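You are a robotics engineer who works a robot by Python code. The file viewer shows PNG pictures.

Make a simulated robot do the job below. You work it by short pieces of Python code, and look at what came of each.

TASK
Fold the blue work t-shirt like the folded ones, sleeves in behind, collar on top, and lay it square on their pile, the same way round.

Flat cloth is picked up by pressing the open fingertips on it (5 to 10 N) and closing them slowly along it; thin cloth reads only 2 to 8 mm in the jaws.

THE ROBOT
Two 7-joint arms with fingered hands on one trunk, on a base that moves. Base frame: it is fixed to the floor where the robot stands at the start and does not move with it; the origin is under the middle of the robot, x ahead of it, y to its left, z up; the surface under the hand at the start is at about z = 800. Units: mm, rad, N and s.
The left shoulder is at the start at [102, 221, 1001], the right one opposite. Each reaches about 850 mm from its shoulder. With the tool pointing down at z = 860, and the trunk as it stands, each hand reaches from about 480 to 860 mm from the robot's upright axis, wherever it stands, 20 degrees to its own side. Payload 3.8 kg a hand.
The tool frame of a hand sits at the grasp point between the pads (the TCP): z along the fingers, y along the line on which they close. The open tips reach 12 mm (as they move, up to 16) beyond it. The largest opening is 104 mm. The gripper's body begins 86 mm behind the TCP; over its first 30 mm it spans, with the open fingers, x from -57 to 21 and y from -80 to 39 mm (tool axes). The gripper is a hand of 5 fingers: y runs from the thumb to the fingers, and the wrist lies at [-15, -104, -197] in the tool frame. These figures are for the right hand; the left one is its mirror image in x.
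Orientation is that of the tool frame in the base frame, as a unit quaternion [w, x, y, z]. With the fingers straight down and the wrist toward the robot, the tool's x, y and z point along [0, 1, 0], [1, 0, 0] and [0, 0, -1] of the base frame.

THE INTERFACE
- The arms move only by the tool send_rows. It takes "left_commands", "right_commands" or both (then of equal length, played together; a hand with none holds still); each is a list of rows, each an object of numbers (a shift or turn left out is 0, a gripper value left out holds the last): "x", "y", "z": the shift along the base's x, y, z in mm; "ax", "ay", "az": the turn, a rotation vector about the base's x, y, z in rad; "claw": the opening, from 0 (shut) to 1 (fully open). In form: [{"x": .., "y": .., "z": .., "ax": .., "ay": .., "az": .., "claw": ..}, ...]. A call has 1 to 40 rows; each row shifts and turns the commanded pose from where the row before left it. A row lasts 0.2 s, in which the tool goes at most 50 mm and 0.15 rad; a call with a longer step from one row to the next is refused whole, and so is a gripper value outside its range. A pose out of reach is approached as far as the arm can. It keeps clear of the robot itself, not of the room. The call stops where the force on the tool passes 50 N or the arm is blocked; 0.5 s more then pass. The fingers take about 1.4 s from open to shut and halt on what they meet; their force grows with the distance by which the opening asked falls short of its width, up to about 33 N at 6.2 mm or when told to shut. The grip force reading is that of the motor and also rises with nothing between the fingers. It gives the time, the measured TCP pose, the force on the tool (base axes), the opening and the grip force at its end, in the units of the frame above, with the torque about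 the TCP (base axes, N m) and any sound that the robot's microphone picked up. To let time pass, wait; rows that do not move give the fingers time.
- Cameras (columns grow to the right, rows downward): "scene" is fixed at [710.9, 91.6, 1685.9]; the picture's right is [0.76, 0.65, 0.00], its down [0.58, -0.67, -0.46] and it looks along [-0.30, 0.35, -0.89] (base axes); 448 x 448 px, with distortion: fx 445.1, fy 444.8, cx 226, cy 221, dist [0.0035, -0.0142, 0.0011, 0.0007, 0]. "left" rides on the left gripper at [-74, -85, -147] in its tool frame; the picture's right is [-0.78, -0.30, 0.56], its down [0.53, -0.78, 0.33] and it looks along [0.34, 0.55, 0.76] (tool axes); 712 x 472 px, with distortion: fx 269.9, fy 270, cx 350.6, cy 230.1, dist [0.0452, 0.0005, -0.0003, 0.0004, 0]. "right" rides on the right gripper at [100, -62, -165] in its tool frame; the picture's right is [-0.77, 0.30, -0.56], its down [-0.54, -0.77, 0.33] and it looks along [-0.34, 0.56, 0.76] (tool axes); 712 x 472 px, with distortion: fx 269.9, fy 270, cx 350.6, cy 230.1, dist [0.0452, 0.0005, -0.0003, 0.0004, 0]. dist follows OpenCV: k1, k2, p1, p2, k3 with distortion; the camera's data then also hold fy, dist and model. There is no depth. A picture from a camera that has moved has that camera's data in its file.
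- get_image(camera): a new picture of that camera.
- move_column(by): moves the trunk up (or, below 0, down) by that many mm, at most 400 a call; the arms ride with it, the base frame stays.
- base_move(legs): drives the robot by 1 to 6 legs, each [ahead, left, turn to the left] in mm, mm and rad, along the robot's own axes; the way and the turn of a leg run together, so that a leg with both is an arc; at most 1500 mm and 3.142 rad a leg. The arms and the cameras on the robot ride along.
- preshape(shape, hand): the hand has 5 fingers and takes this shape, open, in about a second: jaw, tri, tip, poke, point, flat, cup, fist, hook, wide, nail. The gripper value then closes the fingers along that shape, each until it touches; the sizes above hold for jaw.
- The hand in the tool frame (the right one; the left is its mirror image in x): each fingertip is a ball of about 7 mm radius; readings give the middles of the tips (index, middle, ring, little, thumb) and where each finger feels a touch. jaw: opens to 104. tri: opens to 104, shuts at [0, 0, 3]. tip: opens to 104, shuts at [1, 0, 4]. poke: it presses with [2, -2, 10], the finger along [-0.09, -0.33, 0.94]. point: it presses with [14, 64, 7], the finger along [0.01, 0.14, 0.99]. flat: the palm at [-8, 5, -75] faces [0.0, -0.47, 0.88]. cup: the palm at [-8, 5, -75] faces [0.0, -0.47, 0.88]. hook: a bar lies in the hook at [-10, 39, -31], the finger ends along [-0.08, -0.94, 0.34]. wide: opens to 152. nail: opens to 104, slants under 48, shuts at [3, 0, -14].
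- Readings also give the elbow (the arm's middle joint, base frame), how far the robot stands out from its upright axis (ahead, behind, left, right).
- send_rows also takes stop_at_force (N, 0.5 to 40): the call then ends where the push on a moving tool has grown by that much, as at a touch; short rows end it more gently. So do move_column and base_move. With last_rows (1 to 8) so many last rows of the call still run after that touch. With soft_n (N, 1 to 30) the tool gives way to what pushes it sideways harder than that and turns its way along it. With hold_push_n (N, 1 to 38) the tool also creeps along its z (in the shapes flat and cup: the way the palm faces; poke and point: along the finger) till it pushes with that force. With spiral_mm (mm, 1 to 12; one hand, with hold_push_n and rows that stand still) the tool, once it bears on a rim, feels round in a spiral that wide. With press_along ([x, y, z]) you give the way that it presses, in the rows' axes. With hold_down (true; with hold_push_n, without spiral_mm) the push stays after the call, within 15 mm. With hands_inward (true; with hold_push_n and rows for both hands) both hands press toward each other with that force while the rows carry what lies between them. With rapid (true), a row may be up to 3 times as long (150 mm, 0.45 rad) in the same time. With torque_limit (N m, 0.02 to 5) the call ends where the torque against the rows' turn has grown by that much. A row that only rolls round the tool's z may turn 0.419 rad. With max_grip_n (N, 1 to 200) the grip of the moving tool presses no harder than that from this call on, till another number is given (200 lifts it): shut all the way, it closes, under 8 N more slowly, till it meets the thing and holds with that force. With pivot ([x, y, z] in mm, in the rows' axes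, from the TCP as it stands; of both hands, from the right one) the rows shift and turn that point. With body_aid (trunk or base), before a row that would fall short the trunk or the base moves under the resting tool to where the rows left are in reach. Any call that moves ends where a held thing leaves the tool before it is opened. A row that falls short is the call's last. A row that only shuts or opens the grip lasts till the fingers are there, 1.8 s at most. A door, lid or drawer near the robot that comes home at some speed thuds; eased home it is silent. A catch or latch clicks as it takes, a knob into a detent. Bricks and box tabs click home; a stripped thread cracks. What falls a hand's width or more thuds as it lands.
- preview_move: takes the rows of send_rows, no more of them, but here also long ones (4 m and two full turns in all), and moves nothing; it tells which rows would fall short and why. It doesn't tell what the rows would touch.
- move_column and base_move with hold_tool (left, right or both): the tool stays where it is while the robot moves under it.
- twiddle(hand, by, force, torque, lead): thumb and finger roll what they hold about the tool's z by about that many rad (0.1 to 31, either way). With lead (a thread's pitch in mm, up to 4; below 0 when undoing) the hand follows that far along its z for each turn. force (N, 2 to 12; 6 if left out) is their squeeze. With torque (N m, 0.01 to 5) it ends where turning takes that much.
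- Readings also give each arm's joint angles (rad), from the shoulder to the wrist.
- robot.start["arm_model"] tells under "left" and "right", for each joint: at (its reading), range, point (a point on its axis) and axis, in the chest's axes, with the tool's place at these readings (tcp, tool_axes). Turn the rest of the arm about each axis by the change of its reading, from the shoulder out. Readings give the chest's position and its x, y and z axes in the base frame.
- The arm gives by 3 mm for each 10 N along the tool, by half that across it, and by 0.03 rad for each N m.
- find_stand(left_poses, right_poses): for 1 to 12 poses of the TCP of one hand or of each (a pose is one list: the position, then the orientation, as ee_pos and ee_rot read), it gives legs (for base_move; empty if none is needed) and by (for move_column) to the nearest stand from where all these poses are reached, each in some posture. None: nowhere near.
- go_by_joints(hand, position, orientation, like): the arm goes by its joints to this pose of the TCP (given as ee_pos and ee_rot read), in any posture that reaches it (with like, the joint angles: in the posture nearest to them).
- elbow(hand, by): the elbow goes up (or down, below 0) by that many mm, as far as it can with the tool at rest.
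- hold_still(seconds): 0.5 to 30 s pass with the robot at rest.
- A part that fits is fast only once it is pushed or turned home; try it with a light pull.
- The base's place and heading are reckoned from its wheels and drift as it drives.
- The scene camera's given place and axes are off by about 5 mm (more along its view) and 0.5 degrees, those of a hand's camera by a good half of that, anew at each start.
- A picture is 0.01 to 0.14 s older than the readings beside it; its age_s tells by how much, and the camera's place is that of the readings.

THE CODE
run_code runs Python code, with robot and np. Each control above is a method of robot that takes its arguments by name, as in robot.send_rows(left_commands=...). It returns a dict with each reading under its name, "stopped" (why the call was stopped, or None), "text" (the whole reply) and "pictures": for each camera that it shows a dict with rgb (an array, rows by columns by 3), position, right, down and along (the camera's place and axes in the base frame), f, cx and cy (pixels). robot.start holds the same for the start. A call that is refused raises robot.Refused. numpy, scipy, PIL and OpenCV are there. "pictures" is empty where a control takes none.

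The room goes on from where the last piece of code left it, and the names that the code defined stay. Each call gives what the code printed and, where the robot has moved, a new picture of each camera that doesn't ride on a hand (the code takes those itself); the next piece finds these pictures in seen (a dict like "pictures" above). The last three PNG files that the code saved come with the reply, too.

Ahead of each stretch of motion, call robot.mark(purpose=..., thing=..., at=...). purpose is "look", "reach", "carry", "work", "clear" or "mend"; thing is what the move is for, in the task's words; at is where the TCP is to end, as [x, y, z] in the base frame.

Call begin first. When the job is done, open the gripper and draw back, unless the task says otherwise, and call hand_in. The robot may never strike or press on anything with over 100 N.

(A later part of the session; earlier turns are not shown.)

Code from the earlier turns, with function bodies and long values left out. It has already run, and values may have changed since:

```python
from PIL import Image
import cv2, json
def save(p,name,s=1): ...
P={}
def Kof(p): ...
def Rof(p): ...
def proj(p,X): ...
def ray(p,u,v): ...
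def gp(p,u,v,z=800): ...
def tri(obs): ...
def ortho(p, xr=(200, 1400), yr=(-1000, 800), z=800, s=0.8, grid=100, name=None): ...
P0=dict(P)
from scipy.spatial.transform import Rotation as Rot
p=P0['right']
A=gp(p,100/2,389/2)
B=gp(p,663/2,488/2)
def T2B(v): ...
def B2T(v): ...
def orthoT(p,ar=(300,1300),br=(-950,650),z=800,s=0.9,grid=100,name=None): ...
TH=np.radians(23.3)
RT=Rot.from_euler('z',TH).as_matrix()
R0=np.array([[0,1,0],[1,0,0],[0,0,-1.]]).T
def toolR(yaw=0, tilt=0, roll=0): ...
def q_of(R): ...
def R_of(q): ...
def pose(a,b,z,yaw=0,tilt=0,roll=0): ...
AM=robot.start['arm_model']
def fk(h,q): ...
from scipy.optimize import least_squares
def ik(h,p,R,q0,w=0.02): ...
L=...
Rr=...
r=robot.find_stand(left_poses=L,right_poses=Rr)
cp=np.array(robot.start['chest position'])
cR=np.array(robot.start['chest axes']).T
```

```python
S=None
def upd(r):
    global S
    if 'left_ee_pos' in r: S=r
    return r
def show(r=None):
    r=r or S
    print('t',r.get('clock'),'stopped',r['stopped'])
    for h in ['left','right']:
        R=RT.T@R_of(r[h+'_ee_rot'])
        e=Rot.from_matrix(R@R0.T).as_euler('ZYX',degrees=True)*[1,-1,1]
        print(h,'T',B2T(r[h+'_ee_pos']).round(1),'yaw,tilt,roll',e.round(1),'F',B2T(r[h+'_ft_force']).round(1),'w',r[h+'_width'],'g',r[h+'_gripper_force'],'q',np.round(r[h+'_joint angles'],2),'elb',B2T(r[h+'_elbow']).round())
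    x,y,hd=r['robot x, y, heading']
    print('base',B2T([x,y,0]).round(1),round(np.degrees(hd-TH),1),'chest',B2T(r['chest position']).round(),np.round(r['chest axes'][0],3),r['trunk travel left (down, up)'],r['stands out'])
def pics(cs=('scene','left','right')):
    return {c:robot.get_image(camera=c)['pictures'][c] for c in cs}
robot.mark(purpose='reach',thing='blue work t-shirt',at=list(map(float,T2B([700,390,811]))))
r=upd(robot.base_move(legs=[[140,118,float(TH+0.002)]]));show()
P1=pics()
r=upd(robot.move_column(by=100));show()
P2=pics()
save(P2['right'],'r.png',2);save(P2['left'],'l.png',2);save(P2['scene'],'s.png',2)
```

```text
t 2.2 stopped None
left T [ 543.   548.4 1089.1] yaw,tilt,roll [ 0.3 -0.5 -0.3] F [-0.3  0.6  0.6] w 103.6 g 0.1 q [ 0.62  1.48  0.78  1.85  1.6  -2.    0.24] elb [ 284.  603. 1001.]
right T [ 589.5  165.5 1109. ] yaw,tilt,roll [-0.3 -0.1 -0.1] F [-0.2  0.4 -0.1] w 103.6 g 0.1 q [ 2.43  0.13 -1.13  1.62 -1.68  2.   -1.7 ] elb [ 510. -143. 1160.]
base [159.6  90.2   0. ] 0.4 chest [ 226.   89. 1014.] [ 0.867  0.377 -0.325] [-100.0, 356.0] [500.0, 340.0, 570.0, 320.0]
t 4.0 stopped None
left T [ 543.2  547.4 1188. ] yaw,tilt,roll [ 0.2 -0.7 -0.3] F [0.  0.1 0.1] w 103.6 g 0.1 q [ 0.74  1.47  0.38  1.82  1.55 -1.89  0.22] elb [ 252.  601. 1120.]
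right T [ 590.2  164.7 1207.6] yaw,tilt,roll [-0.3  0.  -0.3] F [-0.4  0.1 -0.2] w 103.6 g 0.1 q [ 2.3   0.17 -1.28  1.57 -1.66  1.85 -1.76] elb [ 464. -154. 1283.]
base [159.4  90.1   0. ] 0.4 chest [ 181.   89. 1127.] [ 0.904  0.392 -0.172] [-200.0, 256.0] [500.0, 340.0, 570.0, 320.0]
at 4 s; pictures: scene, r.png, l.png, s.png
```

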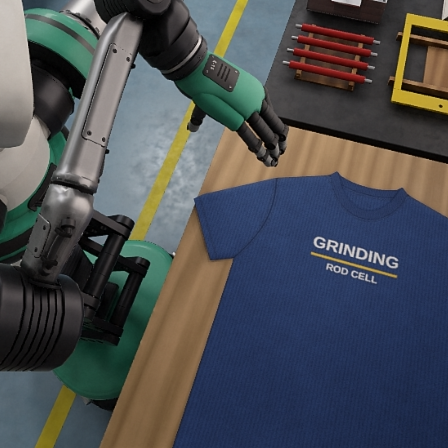

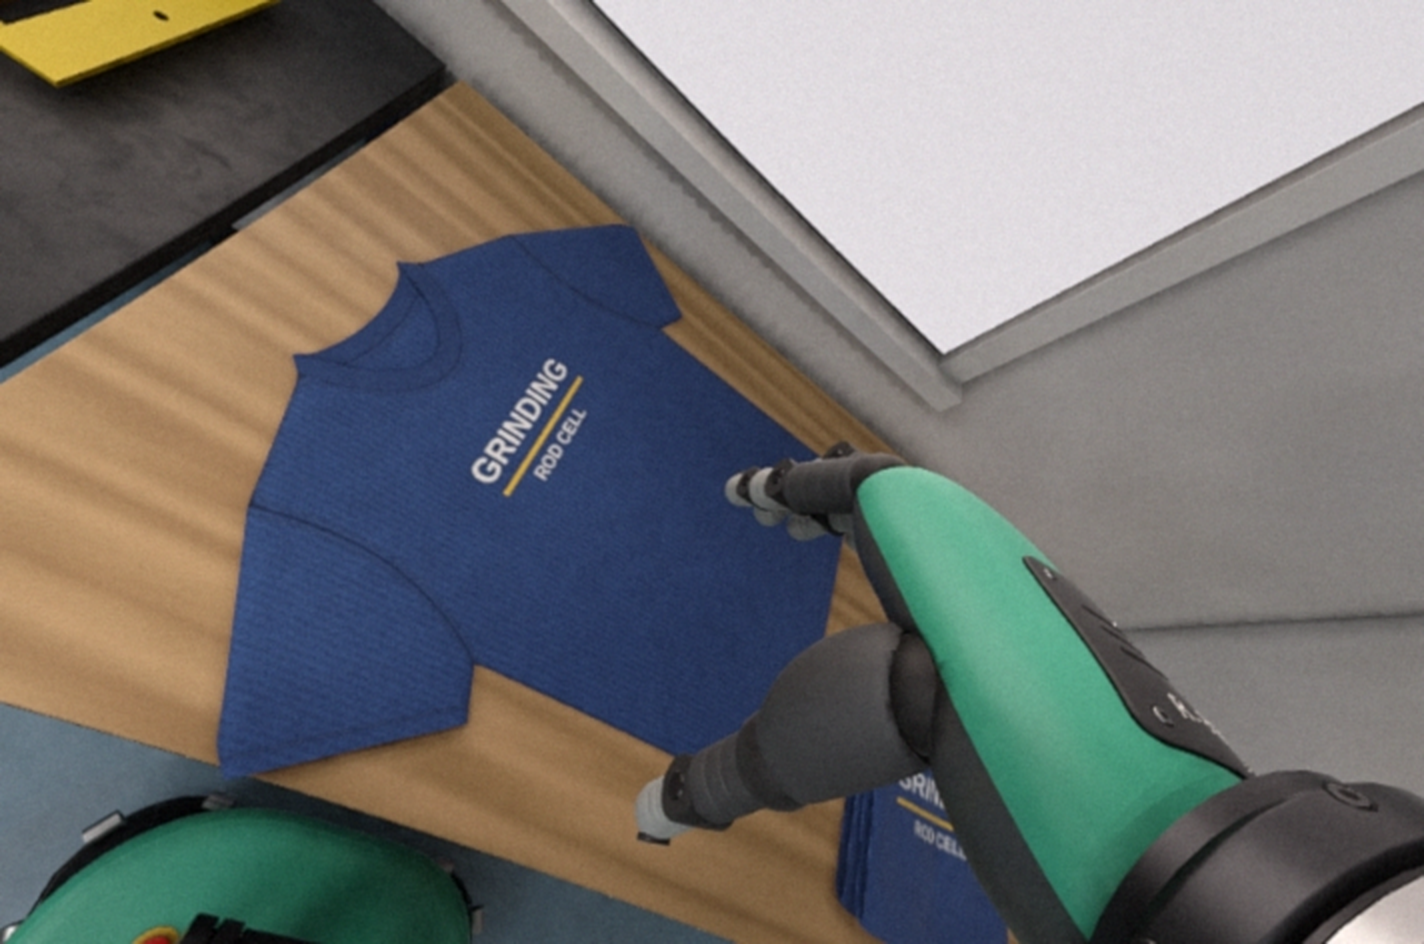

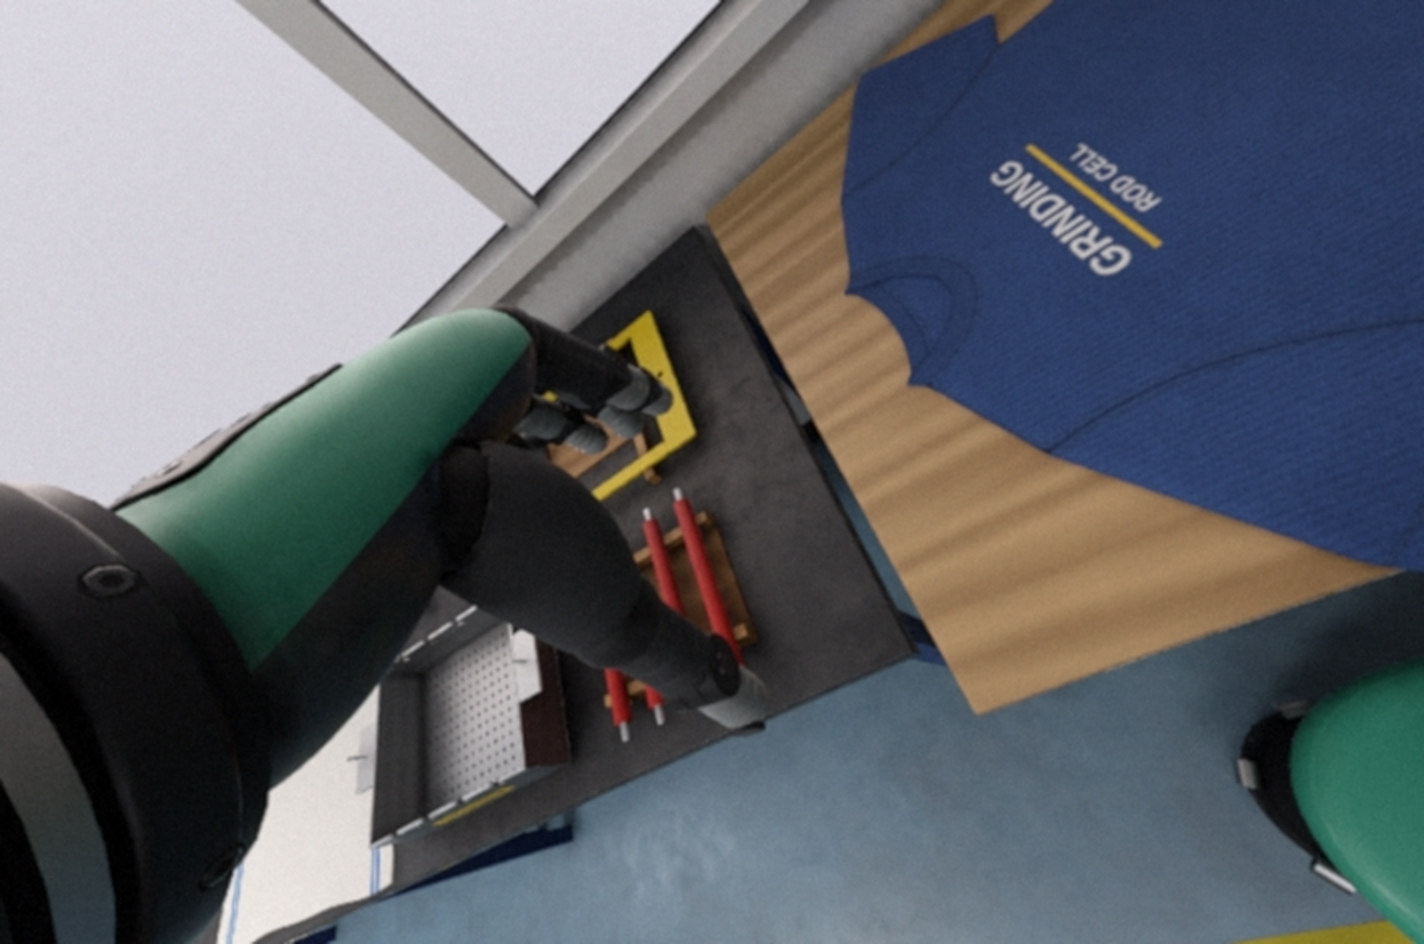

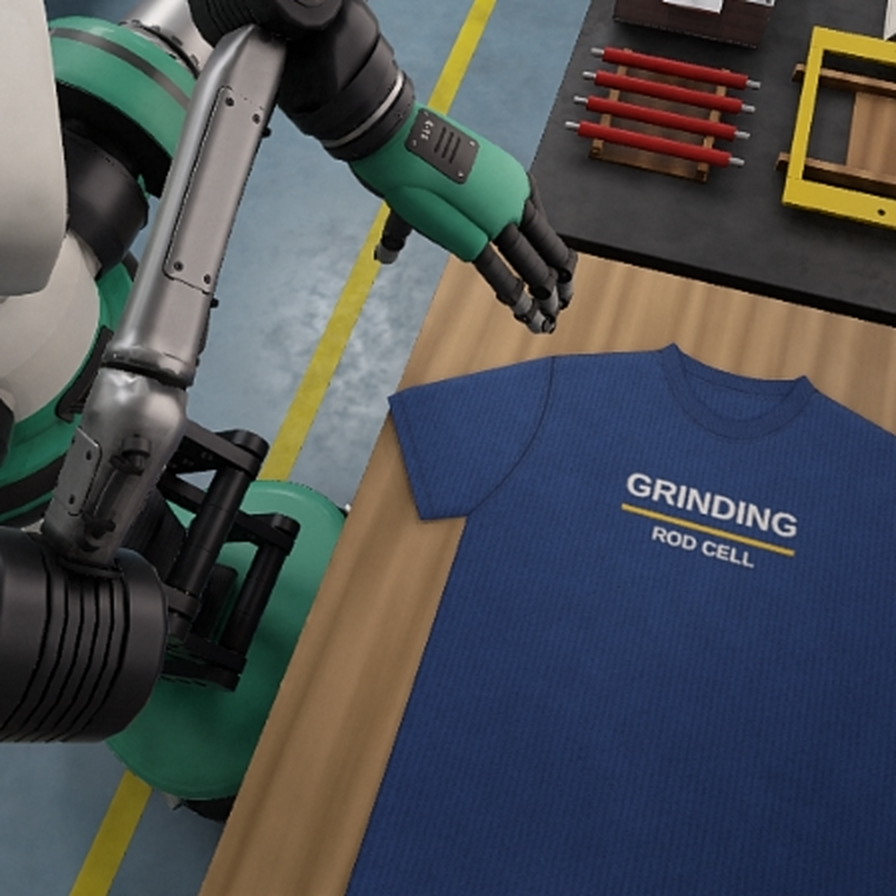

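```python
kw=dict(ar=(420,1260),br=(-700,600),s=1.0)
orthoT(P2['right'],name='a.png',**kw);orthoT(P1['right'],name='b.png',**kw);orthoT(P2['left'],name='c.png',**kw)
def pr(p,d,sc=2,z=800):
    for n,(u,v) in d.items(): print(n,B2T(gp(p,(u+.5)/sc-.5,(v+.5)/sc-.5,z)).round(1)[:2],end='; ')
    print()
pr(P2['scene'],dict(tip=(389,397),slv=(422,519),pit=(468,516),sh=(555,357),n1=(674,344),n2=(806,376),y1=(622,507),y2=(794,553)))
pr(P2['right'],dict(tip=(222,779),slv=(467,723),pit=(474,663),sh=(248,505),n1=(294,353),n2=(399,261),y1=(506,494),y2=(581,378),fpit=(663,329),fslv=(681,318)))
pr(P2['left'],dict(sh=(1048,453),n1=(908,385),n2=(845,293),y1=(1160,245),y2=(1027,147),fpit=(998,42),fslv=(993,15)))
```

```text
tip [464.3 281. ]; slv [548.1 147.6]; pit [594.3 165.6]; sh [633.9 391.1]; n1 [764.9 451. ]; n2 [920.4 452.3]; y1 [750.3 225.1]; y2 [934.5 227. ]; 
tip [473.4 270.4]; slv [556.1 133.4]; pit [601.6 153.9]; sh [642.5 378.7]; n1 [778.  436.5]; n2 [931.7 433.4]; y1 [760.4 210.4]; y2 [943.1 206.9]; fpit [1100.8  143.6]; fslv [1142.7  127. ]; 
sh [630.5 389. ]; n1 [763.7 448.2]; n2 [918.1 445.7]; y1 [747.8 219.6]; y2 [931.2 220.6]; fpit [1087.4  159.3]; fslv [1129.6  140.5];
at 4 s; pictures: a.png, b.png, c.png
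```

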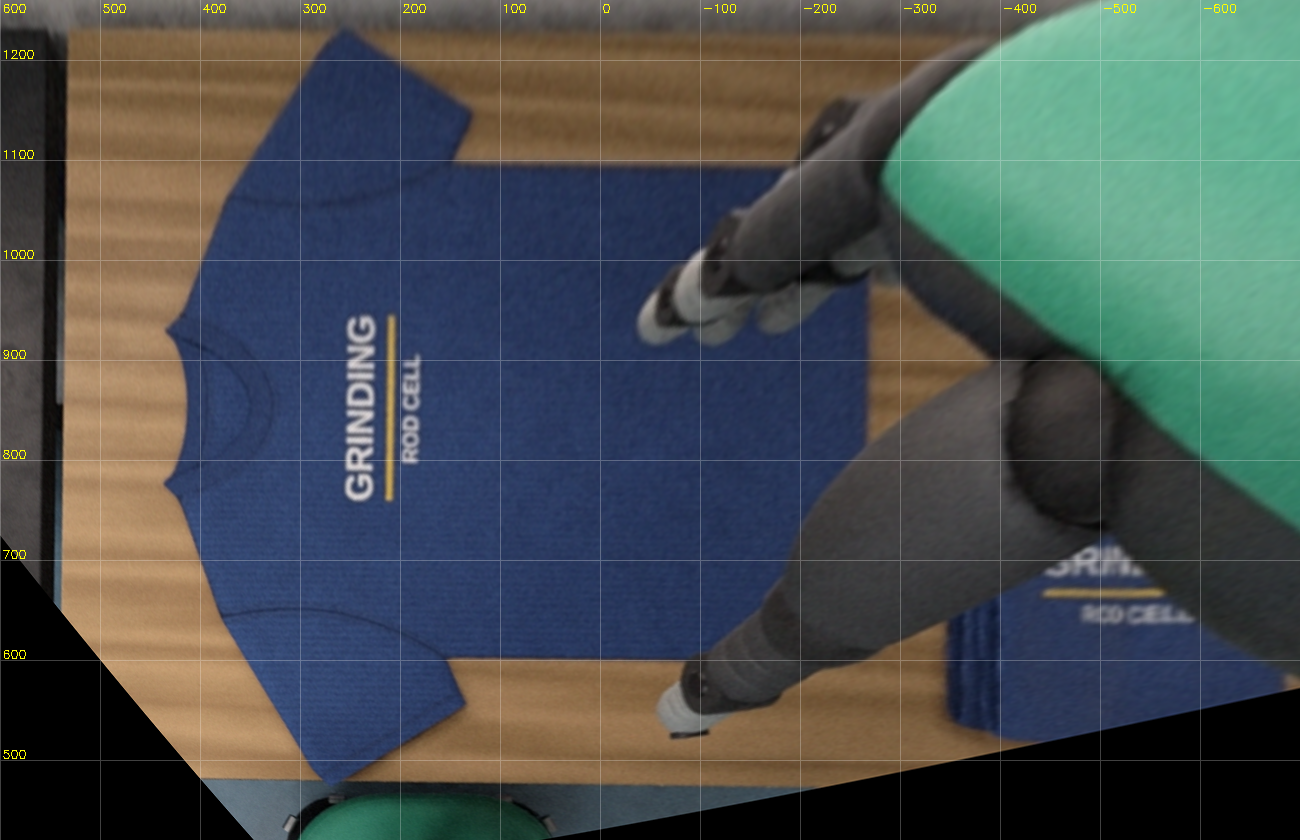

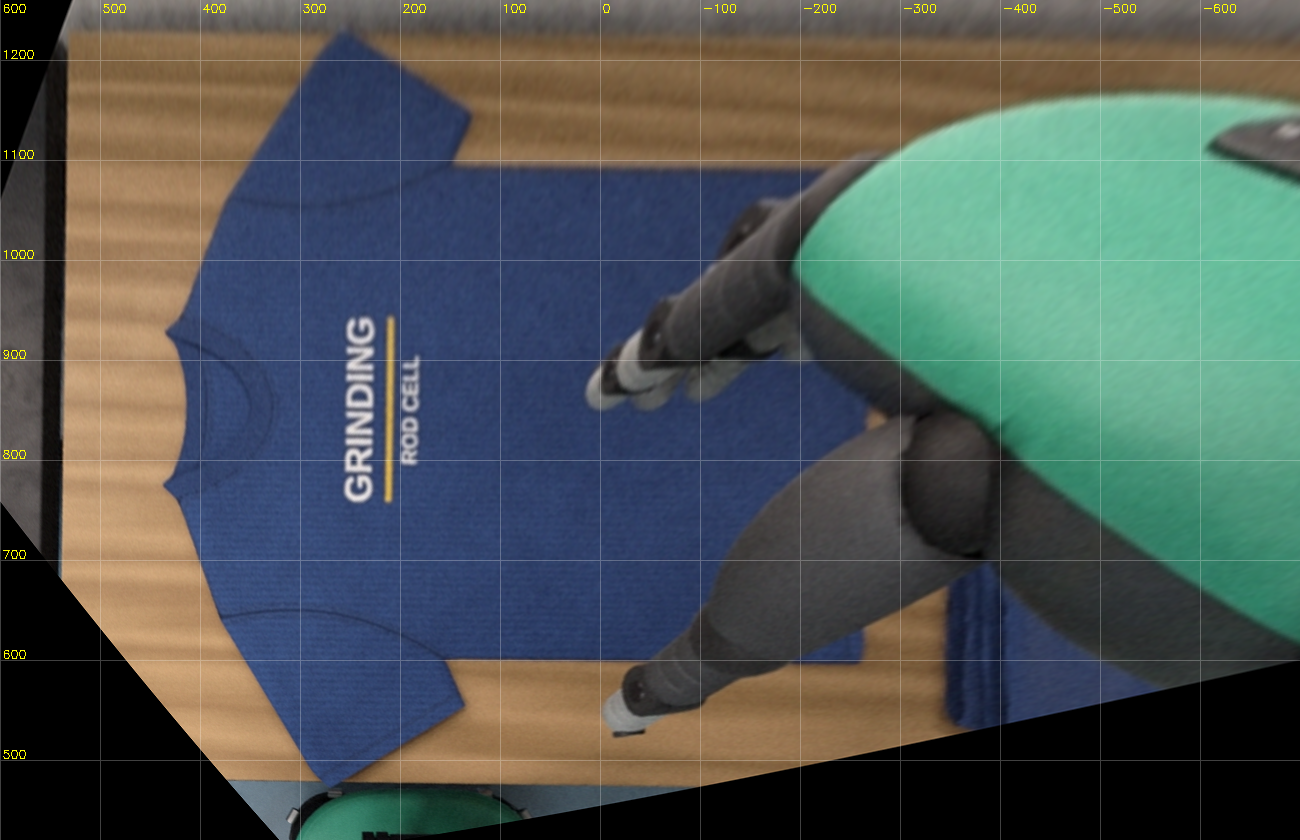

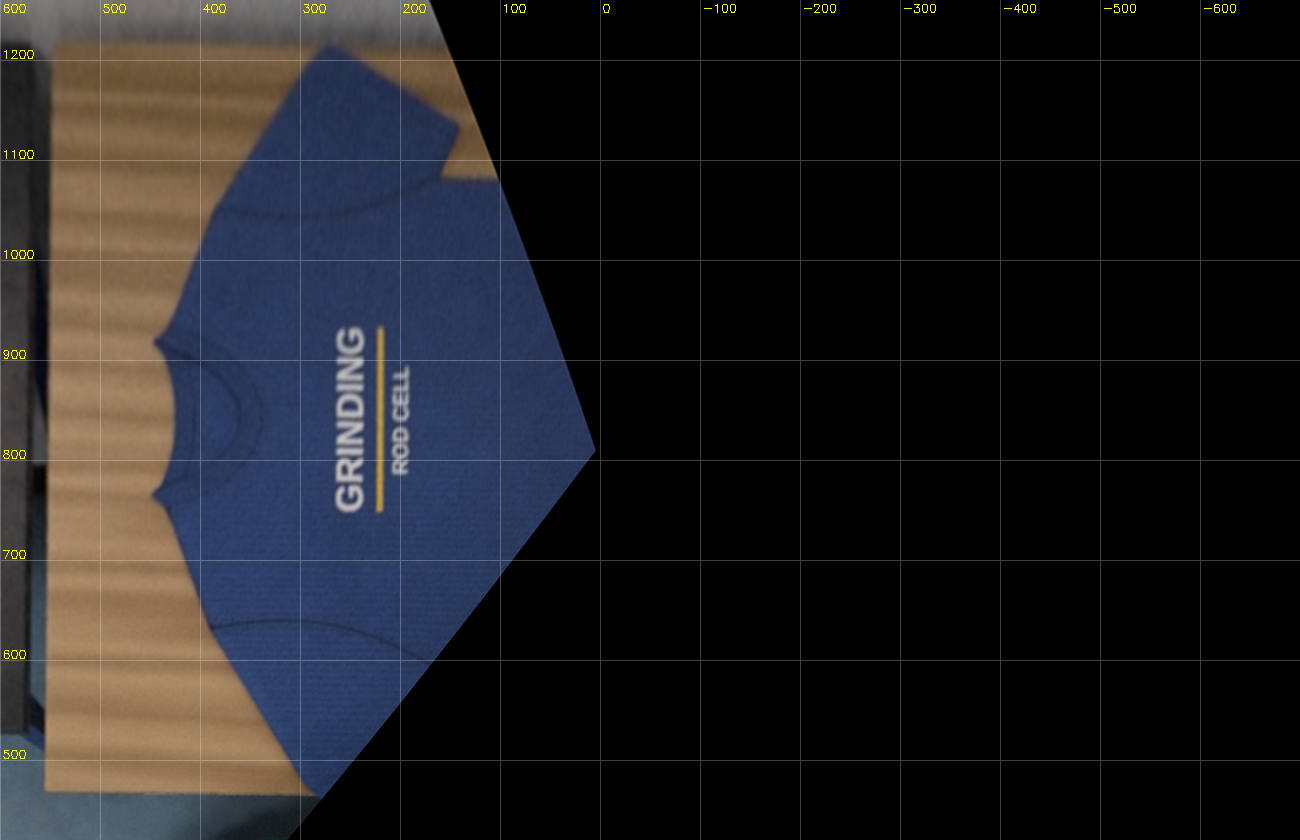

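```python
def o2px(p,a,b,z=800): 
    u,v=proj(p,T2B([a,b,z]));return float(u),float(v)
X,e=tri([(P0['right'],340+343/7-.5,140+602/7-.5),(P2['right'],898/2-.25,800/2-.25)]);print('yellow end on pile',B2T(X),e)
from scipy.interpolate import PchipInterpolator
def cur(h):
    R=RT.T@R_of(S[h+'_ee_rot'])
    e=Rot.from_matrix(R@R0.T).as_euler('ZYX',degrees=True)*[1,-1,1]
    return np.r_[B2T(S[h+'_ee_pos']),e]
CL={'left':1.0,'right':1.0}
def path(h,wps,ns,claws=None,start=None,ease=True):
    # wps: [a,b,z,yaw,tilt,roll]; ns: rows per leg
    st=cur(h) if start is None else np.array(start,float)
    W=[st]+[np.r_[w,np.zeros(6-len(w))] for w in wps]
    t=np.r_[0,np.cumsum(ns)];N=int(t[-1])
    f=PchipInterpolator(t,np.array(W))
    tt=np.arange(N+1.)
    if ease:
        w=np.ones(N);w[0]=.45;w[-1]=.4
        if N>5: w[1]=.85;w[-2]=.75
        tt=np.r_[0,np.cumsum(w)]/w.sum()*N
    Q=f(tt);rows=[]
    cl=None if claws is None else np.interp(tt,t,[CL[h]]+list(claws))
    for i in range(N):
        d=T2B(Q[i+1,:3]-Q[i,:3]);rv=RT@Rot.from_matrix(toolR(*Q[i+1,3:])@toolR(*Q[i,3:]).T).as_rotvec()
        row=dict(zip(['x','y','z','ax','ay','az'],map(float,np.r_[d,rv])))
        if cl is not None: row['claw']=float(np.clip(cl[i+1],0,1))
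        rows.append(row)
    return rows
def mx(rows): return round(max(np.linalg.norm([r.get(k,0) for k in 'xyz']) for r in rows),1),round(max(np.linalg.norm([r.get(k,0) for k in ['ax','ay','az']]) for r in rows),3)
def send(L=None,R=None,**k):
    a={}
    if L: a['left_commands']=L
    if R: a['right_commands']=R
    r=upd(robot.send_rows(**a,**k))
    for h,rows in (('left',L),('right',R)):
        for x in rows or []:
            if 'claw' in x: CL[h]=x['claw']
    show();return r
def prev(L=None,R=None):
    a={}
    if L: a['left_commands']=L
    if R: a['right_commands']=R
    print([mx(x) for x in a.values()],robot.preview_move(**a)['text'])
def mark(p,at,thing='blue work t-shirt'): robot.mark(purpose=p,thing=thing,at=list(map(float,T2B(at[:3]))))
L=path('left',[[700,388,900],[700,388,811],[880,388,1060],[665,388,825,0,25]],[14,4,9,9],ease=False)
R=path('right',[[700,-222,900],[700,-222,811],[880,-222,1060],[665,-222,825,0,25]],[14,4,9,9],ease=False)
prev(L,R)
def simik(h,wps,n=6,st=None,q=None,cp=None,cR=None):
    cp=B2T(S['chest position']) if cp is None else cp;cR=RT.T@np.array(S['chest axes']).T if cR is None else cR
    q=np.array(S[h+'_joint angles']) if q is None else q;st=cur(h) if st is None else st
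    for w in wps:
        w=np.r_[w,np.zeros(6-len(w))]
        for s in np.linspace(0,1,n+1)[1:]:
            x=st+(w-st)*s;q,e,er=ik(h,cR.T@(x[:3]-cp),cR.T@toolR(*x[3:]),q)
        st=w;print(h,w,q.round(2),round(e,1),round(er,3),(cR@fk(h,q)[2][3]+cp).round())
    return q
for h,b in (('left',388),('right',-222)):
    simik(h,[[700,b,811],[880,b,1060],[665,b,825,0,25],[922,b,811],[660,b,1050],[905,b,820,0,-10]])
```

```text
yellow end on pile [ 658.00567689 -405.69726503  831.77705542] [np.float64(0.5913650542165642), np.float64(0.5913650542164967)]
[(np.float64(66.3), np.float64(0.072)), (np.float64(66.3), np.float64(0.072))] right hand would fall short: row 36 (row 36: joint 5 at its end (1 is at the shoulder); short by 44.0 mm and 0.052 rad; another posture of the arm reaches the last pose; with body_aid the robot looks for a place from which the rows are in reach)
left fingertips at the last pose, as now bent (base frame): [[508.0, 635.0, 849.0], [502.0, 651.0, 849.0], [495.0, 666.0, 853.0], [479.0, 676.0, 869.0], [408.0, 598.0, 800.0]]
right fingertips at the last pose, as now bent (base frame): [[744.0, 85.0, 849.0], [752.0, 70.0, 848.0], [757.0, 54.0, 852.0], [754.0, 36.0, 868.0], [649.0, 38.0, 800.0]]
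left [700. 388. 811.   0.   0.   0.] [-0.75  2.15  0.43  1.93  0.92 -0.55  1.31] 0.1 0.0 [ 371.  547. 1202.]
left [ 880.  388. 1060.    0.    0.    0.] [-0.95  2.52  1.13  0.94  1.78 -1.03  0.3 ] 0.4 0.002 [ 453.  459. 1219.]
left [665. 388. 825.   0.  25.   0.] [-0.65  1.84  0.19  2.24 -0.19 -0.76  1.97] 0.1 0.0 [ 300.  590. 1156.]
left [922. 388. 811.   0.   0.   0.] [-1.15  2.57  0.68  1.07  1.75 -0.35  0.59] 38.3 0.105 [ 472.  454. 1160.]
left [ 660.  388. 1050.    0.    0.    0.] [-0.2   1.89  0.65  2.06  1.53 -1.14  0.74] 0.0 0.0 [ 281.  581. 1213.]
left [905. 388. 820.   0. -10.   0.] [-1.15  2.57  0.74  1.02  1.94 -0.54  0.38] 37.4 0.138 [ 473.  453. 1161.]
right [ 700. -222.  811.    0.    0.    0.] [ 1.59  1.3  -1.73  1.92 -2.23  0.83 -2.23] 0.0 0.0 [ 328. -405. 1100.]
right [ 880. -222. 1060.    0.    0.    0.] [ 2.01  0.68 -1.63  0.94 -1.64  1.16 -2.86] 0.1 0.001 [ 459. -292. 1185.]
right [ 665. -222.  825.    0.   25.    0.] [-0.19  0.83  0.1   2.23 -2.86  0.76 -2.52] 0.2 0.003 [ 180. -351.  928.]
right [ 922. -222.  811.    0.    0.    0.] [ 1.57  0.46 -1.64  0.54 -1.62  0.72 -3.  ] 1.3 0.008 [ 492. -234. 1072.]
right [ 660. -222. 1050.    0.    0.    0.] [ 2.05  1.4  -1.51  2.05 -1.75  1.36 -2.46] 0.0 0.0 [ 298. -415. 1146.]
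right [ 905. -222.  820.    0.  -10.    0.] [ 1.62  0.43 -1.67  0.51 -1.58  0.9  -3.  ] 7.3 0.046 [ 497. -227. 1084.]
at 4 s; pictures: scene
```

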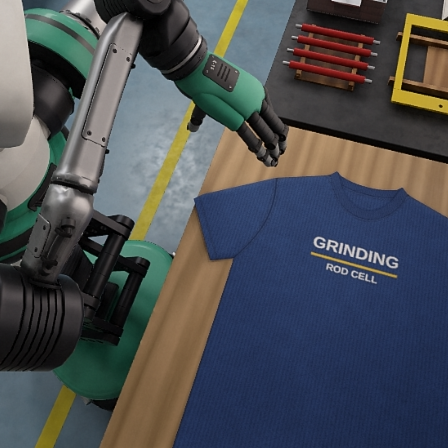

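```python
orthoT(P0['right'],ar=(460,940),br=(-720,-260),z=832,s=2,grid=50,name='a.png')
orthoT(P2['right'],ar=(460,940),br=(-720,-260),z=832,s=2,grid=50,name='b.png')
qn=np.array([0.5,0.9,-0.2,2.0,0.7,-1.3,0.6])
for h,b in (('left',388),('right',-215)):
    simik(h,[[690,b,930],[700,b,811],[880,b,1060],[645,b,825,0,25],[902,b,811],[660,b,1050],[885,b,820,0,-10]],q=qn,st=np.array([690,b,930,0,0,0.]))
```

```text
left [690. 388. 930.   0.   0.   0.] [ 0.99  1.24 -0.71  2.03  1.03 -1.28  0.69] 0.0 0.0 [ 316.  580. 1060.]
left [700. 388. 811.   0.   0.   0.] [ 0.88  1.2  -0.9   1.93  0.82 -1.02  0.77] 0.0 0.0 [ 315.  574. 1035.]
left [ 880.  388. 1060.    0.    0.    0.] [ 1.77  0.62 -1.12  0.94  1.13 -1.33  0.26] 0.0 0.0 [ 473.  458. 1140.]
left [645. 388. 825.   0.  25.   0.] [ 0.99  1.56 -1.39  2.3  -0.13 -0.74  1.66] 0.1 0.0 [ 246.  601. 1102.]
left [902. 388. 811.   0.   0.   0.] [ 1.42  0.55 -1.24  0.78  1.11 -0.85  0.26] 0.0 0.0 [ 472.  439. 1046.]
left [ 660.  388. 1050.    0.    0.    0.] [ 1.74  1.35 -1.18  2.06  1.34 -1.42  0.7 ] 0.0 0.0 [ 310.  589. 1132.]
left [885. 388. 820.   0. -10.   0.] [ 1.52  0.46 -1.34  0.6   1.29 -1.02  0.14] 0.1 0.0 [ 489.  414. 1067.]
right [ 690. -215.  930.    0.    0.    0.] [ 0.95  1.26 -0.67  2.04  1.03 -1.28  0.68] 0.0 0.0 [ 314. -404. 1060.]
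right [ 700. -215.  811.    0.    0.    0.] [ 0.84  1.21 -0.86  1.93  0.82 -1.01  0.76] 0.0 0.0 [ 313. -398. 1035.]
right [ 880. -215. 1060.    0.    0.    0.] [ 1.76  0.63 -1.1   0.94  1.12 -1.34  0.25] 0.0 0.0 [ 473. -282. 1139.]
right [ 645. -215.  825.    0.   25.    0.] [ 0.99  1.58 -1.4   2.3  -0.14 -0.73  1.68] 0.1 0.0 [ 245. -425. 1106.]
right [ 902. -215.  811.    0.    0.    0.] [ 1.42  0.57 -1.24  0.79  1.12 -0.85  0.26] 0.0 0.0 [ 472. -265. 1046.]
right [ 660. -215. 1050.    0.    0.    0.] [ 1.73  1.37 -1.17  2.06  1.34 -1.42  0.69] 0.0 0.0 [ 307. -413. 1131.]
right [ 885. -215.  820.    0.  -10.    0.] [ 1.52  0.48 -1.33  0.61  1.29 -1.02  0.14] 0.1 0.0 [ 489. -240. 1067.]
at 4 s; pictures: a.png, b.png
```

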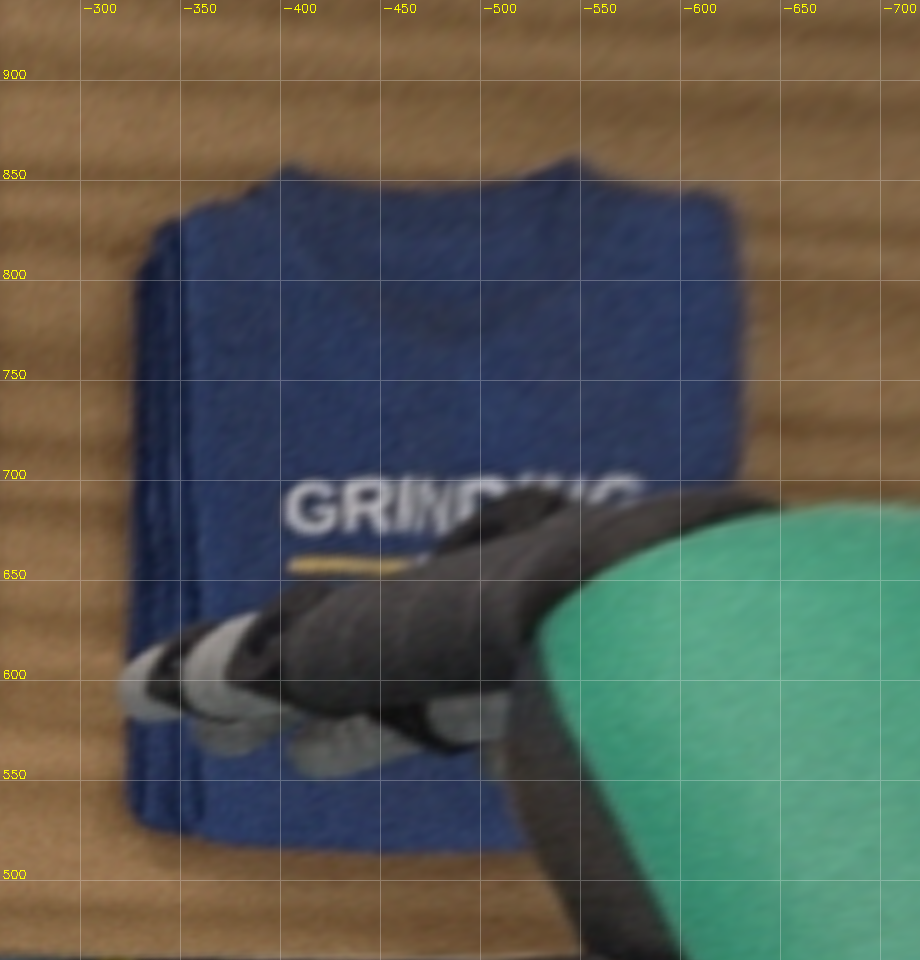

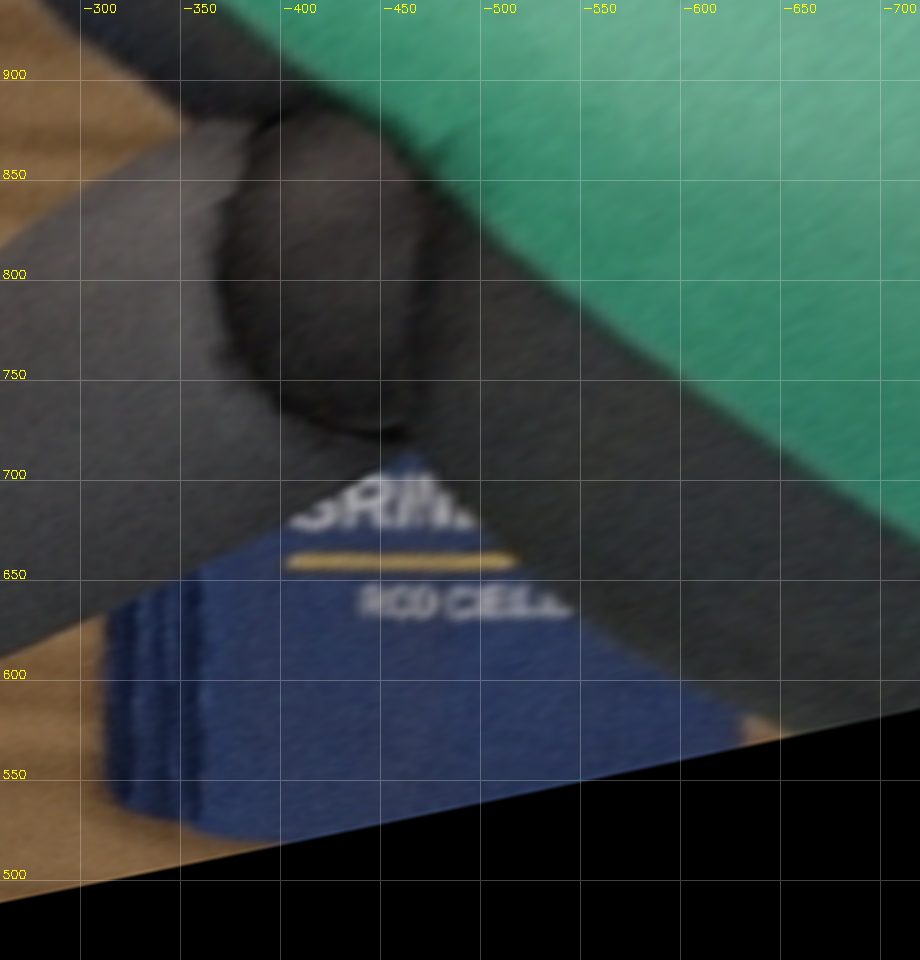

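```python
mark('reach',[701,-220,811])
p=pose(690,-205,960)
r=upd(robot.go_by_joints(hand='right',position=p[:3],orientation=p[3:],like=[0.6,1.1,-0.3,2.03,0.95,-1.35,0.65]));show()
P3=pics()
L=path('left',[[701,386,860]],[11],[0.55]);R=path('right',[[701,-220,860]],[11],[0.55])
prev(L,R)
send(L,R)
P4=pics()
print(S['left_fingertips'],S['right_fingertips'])
save(P3['right'],'r3.png',2)
kw=dict(ar=(450,950),s=1.4,grid=50)
Image.fromarray(np.hstack([orthoT(P4['left'],br=(100,550),**kw),orthoT(P4['right'],br=(-400,50),**kw)])).save('a.png')
save(P4['scene'],'s.png',2)
```

```text
t 8.6 stopped None
left T [ 542.2  547.5 1189.9] yaw,tilt,roll [ 0.2 -0.5 -0.2] F [0.  0.1 0. ] w 103.6 g 0.1 q [ 0.74  1.49  0.38  1.81  1.56 -1.88  0.22] elb [ 249.  602. 1122.]
right T [ 689.8 -205.   960. ] yaw,tilt,roll [0.1 0.2 0.1] F [-0.2  0.4 -0.2] w 104.0 g 0.0 q [ 0.82  1.05 -0.36  2.04  0.95 -1.52  0.58] elb [ 336. -381. 1012.]
base [159.4  90.    0. ] 0.4 chest [ 181.   89. 1126.] [ 0.903  0.392 -0.173] [-200.0, 256.0] [600.0, 340.0, 570.0, 550.0]
[(np.float64(42.3), np.float64(0.001)), (np.float64(10.8), np.float64(0.0))] every row is in reach
left fingertips at the last pose, as now bent (base frame): [[547.0, 650.0, 857.0], [541.0, 666.0, 856.0], [535.0, 682.0, 860.0], [526.0, 694.0, 879.0], [437.0, 609.0, 858.0]]
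right fingertips at the last pose, as now bent (base frame): [[782.0, 104.0, 857.0], [790.0, 88.0, 856.0], [797.0, 73.0, 860.0], [800.0, 58.0, 879.0], [677.0, 52.0, 858.0]]
t 11.5 stopped None
left T [700.6 385.6 859.6] yaw,tilt,roll [ 0.2 -0.1  0.1] F [-0.2  0.1 -0.1] w 58.1 g 0.1 q [ 0.58  0.97 -0.35  1.98  0.76 -1.33  0.55] elb [314. 544. 970.]
right T [ 701.4 -220.2  859.4] yaw,tilt,roll [ 0.1 -0.1 -0.1] F [-0.1  0.4  0.2] w 56.8 g 0.1 q [ 0.6   1.06 -0.39  1.96  0.82 -1.26  0.56] elb [ 310. -381.  990.]
base [159.4  90.    0. ] 0.4 chest [ 181.   89. 1125.] [ 0.903  0.392 -0.173] [-200.0, 256.0] [610.0, 340.0, 540.0, 550.0]
[[-5.2, 35.9, 3.7], [11.2, 35.6, 3.5], [27.4, 36.8, 0.0], [43.2, 38.2, -12.4], [0.3, -35.7, 3.1]] [[5.5, 35.0, 3.6], [-10.9, 35.8, 3.6], [-26.7, 37.3, -0.1], [-43.4, 38.2, -11.4], [0.6, -36.4, 3.1]]
at 12 s; pictures: scene, r3.png, a.png, s.png
```

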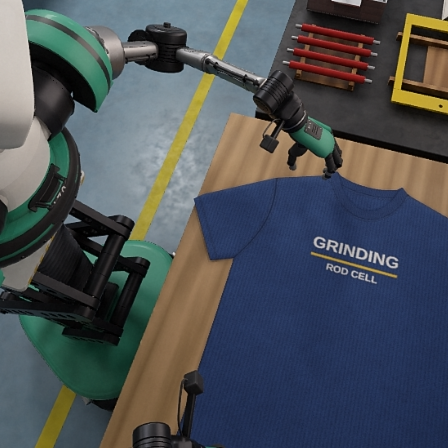

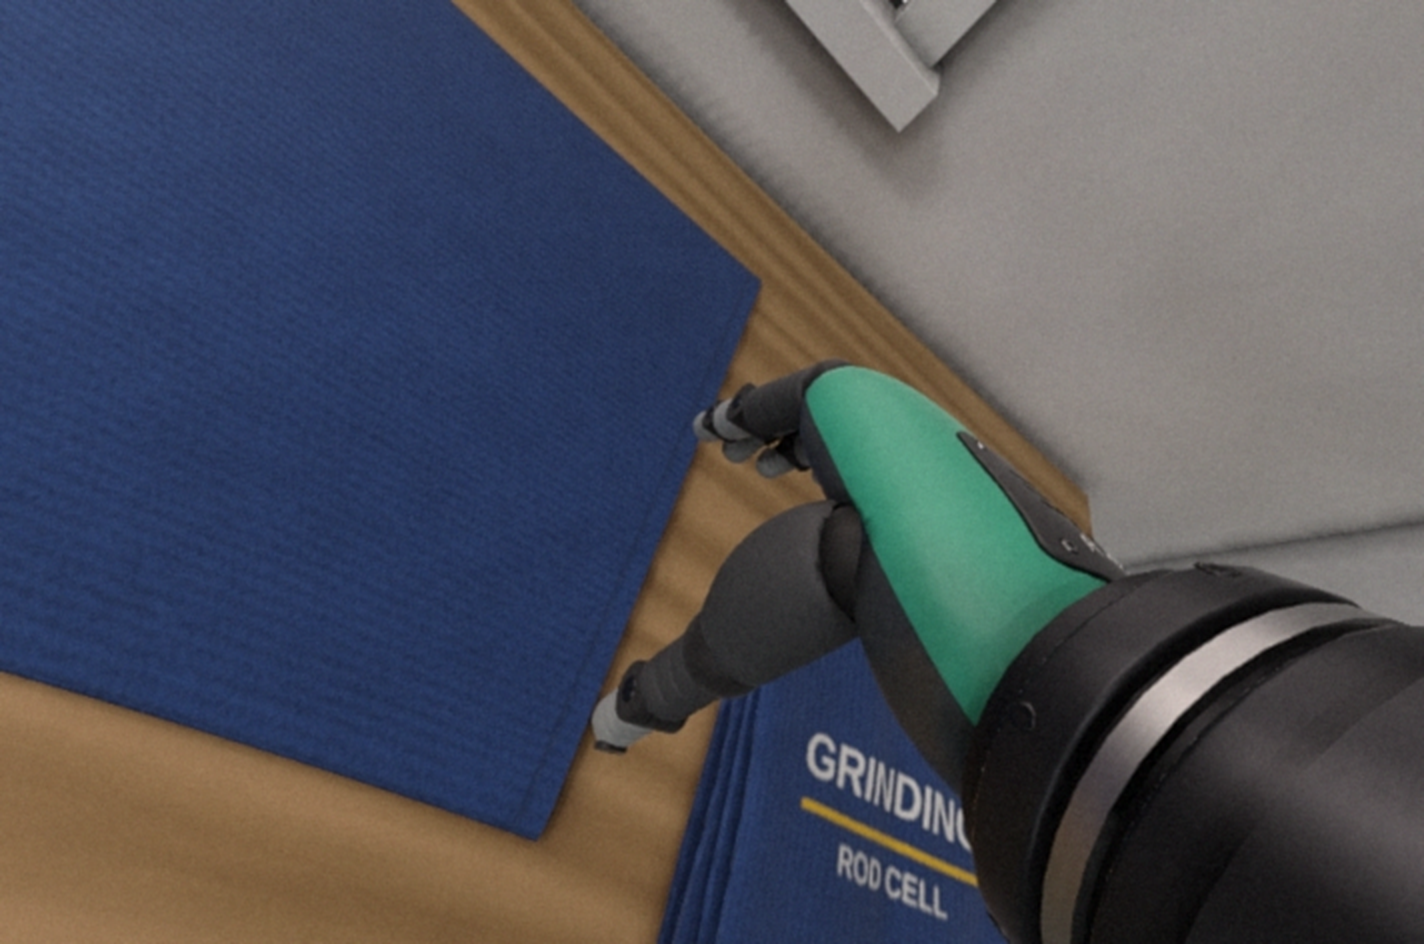

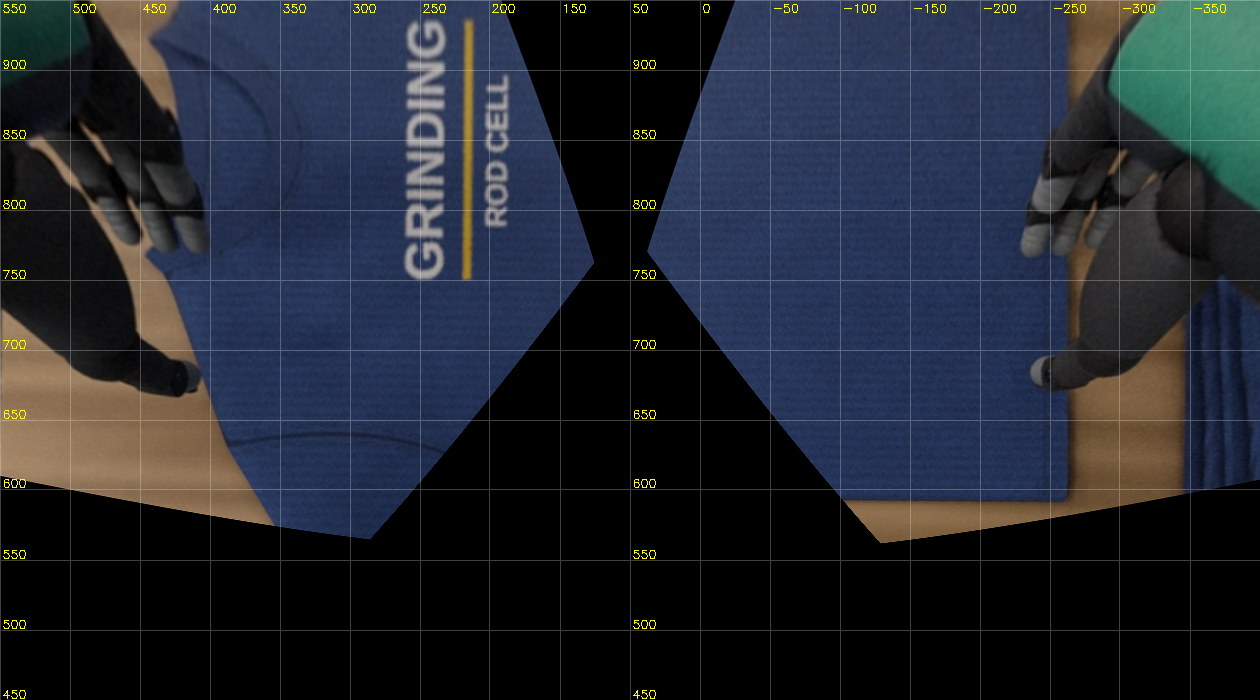

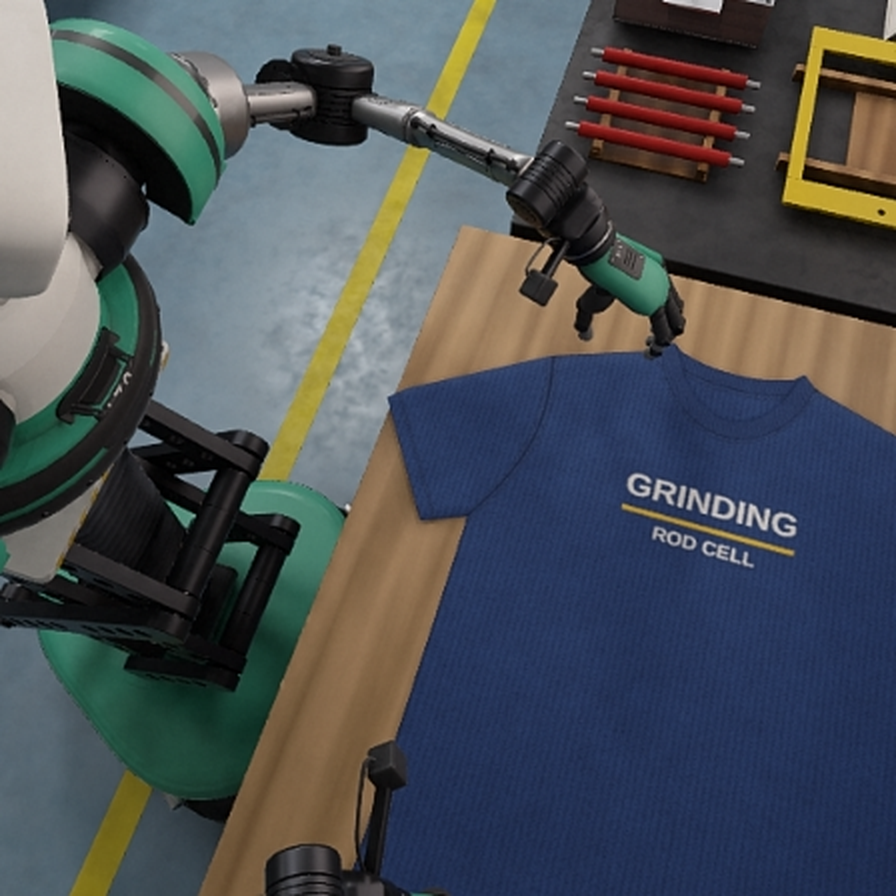

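```python
L=path('left',[[702,381,818]],[3]);R=path('right',[[698,-231,818]],[3])
send(L,R)
def closing(h,n=8,pre=3,post=2): 
    return [{'claw':CL[h]}]*pre+[{'claw':float(c)} for c in np.linspace(CL[h],0,n+1)[1:]]+[{'claw':0.}]*post
r=send([{'x':0}]*4,[{'x':0}]*4,hold_push_n=7)
print(r['text'])
```

```text
t 13.2 stopped None
left T [702.5 382.2 818.7] yaw,tilt,roll [ 0.2 -0.1  0.1] F [-0.  -0.1 -0.1] w 58.1 g 0.3 q [ 0.52  0.94 -0.39  1.94  0.69 -1.24  0.55] elb [307. 538. 957.]
right T [ 697.5 -231.3  818.3] yaw,tilt,roll [-0.5 -0.1 -0.1] F [-0.3  0.5  0.1] w 57.1 g 0.2 q [ 0.5   1.07 -0.4   1.93  0.78 -1.15  0.57] elb [ 295. -383.  985.]
base [159.4  90.    0. ] 0.4 chest [ 181.   89. 1125.] [ 0.903  0.392 -0.173] [-200.0, 256.0] [610.0, 340.0, 530.0, 550.0]
t 14.6 stopped None
left T [702.6 381.9 810.4] yaw,tilt,roll [ 0.2  0.2 -0. ] F [0.3 0.6 5.6] w 58.1 g 0.1 q [ 0.51  0.93 -0.39  1.92  0.68 -1.22  0.55] elb [306. 538. 955.]
right T [ 697.7 -231.2  808.2] yaw,tilt,roll [-0.5  0.1 -0.1] F [0.3 0.4 4.3] w 57.1 g 0.0 q [ 0.48  1.06 -0.41  1.92  0.76 -1.13  0.57] elb [ 295. -382.  981.]
base [159.4  90.    0. ] 0.4 chest [ 180.   89. 1125.] [ 0.904  0.392 -0.172] [-200.0, 256.0] [610.0, 340.0, 530.0, 550.0]
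clock: 14.6
left_ee_pos: [494.2, 628.7, 810.4]
left_ee_rot: [0.001, 0.548, 0.836, 0.001]
left_ft_force: [0.0, 0.7, 5.6]
left_mean force: [-0.03, 0.41, 1.93]
left_moment: [-0.03, -0.03, -0.01]
left_width: 58.1
left_gripper_force: 0.1
left_shape: jaw
left_fingertips: [[-5.2, 35.9, 3.7], [11.2, 35.6, 3.5], [27.4, 36.8, 0.0], [43.2, 38.2, -12.4], [0.3, -35.7, 3.1]]
left_joint angles: [0.511, 0.932, -0.394, 1.925, 0.677, -1.22, 0.552]
left_elbow: [67.9, 615.1, 955.1]
right_ee_pos: [732.3, 63.6, 808.2]
right_ee_rot: [0.001, 0.553, 0.833, 0.0]
right_ft_force: [0.1, 0.5, 4.3]
right_mean force: [-0.07, 0.23, 1.06]
right_moment: [-0.08, 0.03, -0.03]
right_width: 57.1
right_gripper_force: 0.0
right_shape: jaw
right_fingertips: [[5.5, 35.0, 3.6], [-10.9, 35.8, 3.6], [-26.7, 37.3, -0.1], [-43.4, 38.2, -11.4], [0.6, -36.4, 3.1]]
right_joint angles: [0.485, 1.058, -0.407, 1.918, 0.761, -1.129, 0.569]
right_elbow: [422.0, -234.0, 980.9]
left joints allow a turn about the tool's z of: [3.316, -1.222]
right joints allow a turn about the tool's z of: [2.443, -3.316]
trunk travel left (down, up): [-200.0, 256.0]
robot x, y, heading: [110.8, 145.7, 0.414]
stands out: [610.0, 340.0, 530.0, 550.0]
chest position: [130.6, 152.7, 1125.4]
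chest axes: [[0.9035, 0.3925, -0.1723], [-0.3985, 0.9172, -0.0001], [0.158, 0.0687, 0.985]]
at 15 s; pictures: scene
```

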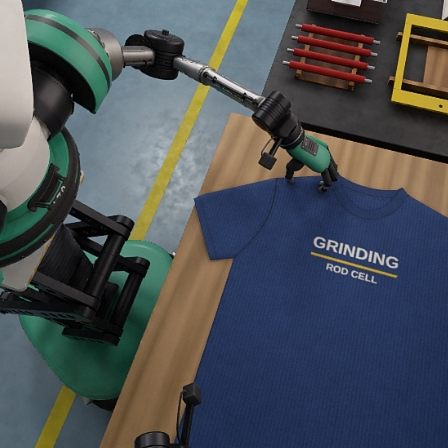

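```python
r=send(closing('left',pre=2),closing('right',pre=2),hold_push_n=7)
print(r['text'])
P5=pics()
def crop(p,box,s=3):
    a=Image.fromarray(p['rgb']).crop(box);return np.array(a.resize((a.width*s,a.height*s),Image.BICUBIC))
def hands(P,name='h.png',s=2):
    Image.fromarray(np.vstack([np.array(Image.fromarray(P[c]['rgb']).resize((int(712*1.5),int(472*1.5)),Image.BICUBIC)) for c in ['left','right']])).save(name)
hands(P5);save(P5['scene'],'s.png',2)
```

```text
t 19.5 stopped None
left T [702.9 382.8 810.5] yaw,tilt,roll [-0.3  0.7  0. ] F [0.4 1.  7.6] w 7.6 g 32.8 q [ 0.5   0.94 -0.39  1.92  0.68 -1.2   0.55] elb [304. 539. 955.]
right T [ 697.7 -231.8  807.4] yaw,tilt,roll [-0.5  0.4 -0.2] F [-0.  -1.1  7.7] w 6.9 g 33.2 q [ 0.48  1.06 -0.4   1.92  0.75 -1.12  0.57] elb [ 294. -382.  980.]
base [159.4  90.    0. ] 0.4 chest [ 180.   89. 1125.] [ 0.904  0.392 -0.172] [-200.0, 256.0] [600.0, 340.0, 530.0, 550.0]
clock: 19.5
left_ee_pos: [494.2, 629.6, 810.5]
left_ee_rot: [0.003, 0.552, 0.834, 0.005]
left_ft_force: [0.0, 1.1, 7.6]
left_mean force: [0.11, 0.36, 6.84]
left_moment: [-0.01, -0.09, -0.01]
left_width: 7.6
left_gripper_force: 32.8
left_shape: jaw
left_fingertips: [[-10.6, 12.6, 4.3], [11.4, 11.5, 4.3], [27.6, 7.7, 1.6], [42.7, 8.6, -12.0], [-5.8, -0.2, -2.9]]
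left_joint angles: [0.503, 0.935, -0.389, 1.925, 0.679, -1.204, 0.546]
left_elbow: [66.0, 614.8, 955.1]
right_ee_pos: [732.5, 63.1, 807.4]
right_ee_rot: [0.003, 0.553, 0.833, 0.002]
right_ft_force: [0.4, -1.0, 7.7]
right_mean force: [0.36, 0.51, 6.67]
right_moment: [-0.02, -0.07, -0.04]
right_width: 6.9
right_gripper_force: 33.2
right_shape: jaw
right_fingertips: [[5.2, 12.1, 4.4], [-9.8, 9.5, 2.6], [-27.5, 5.9, 0.6], [-42.2, 8.4, -11.4], [2.5, -1.6, -0.8]]
right_joint angles: [0.48, 1.058, -0.405, 1.918, 0.754, -1.121, 0.572]
right_elbow: [421.1, -234.1, 980.0]
left joints allow a turn about the tool's z of: [3.316, -1.222]
right joints allow a turn about the tool's z of: [2.443, -3.142]
trunk travel left (down, up): [-200.0, 256.0]
robot x, y, heading: [110.8, 145.7, 0.414]
stands out: [600.0, 340.0, 530.0, 550.0]
chest position: [130.1, 152.4, 1125.2]
chest axes: [[0.9036, 0.3924, -0.1718], [-0.3984, 0.9172, -0.0001], [0.1575, 0.0685, 0.9851]]
at 20 s; pictures: scene, h.png, s.png
```

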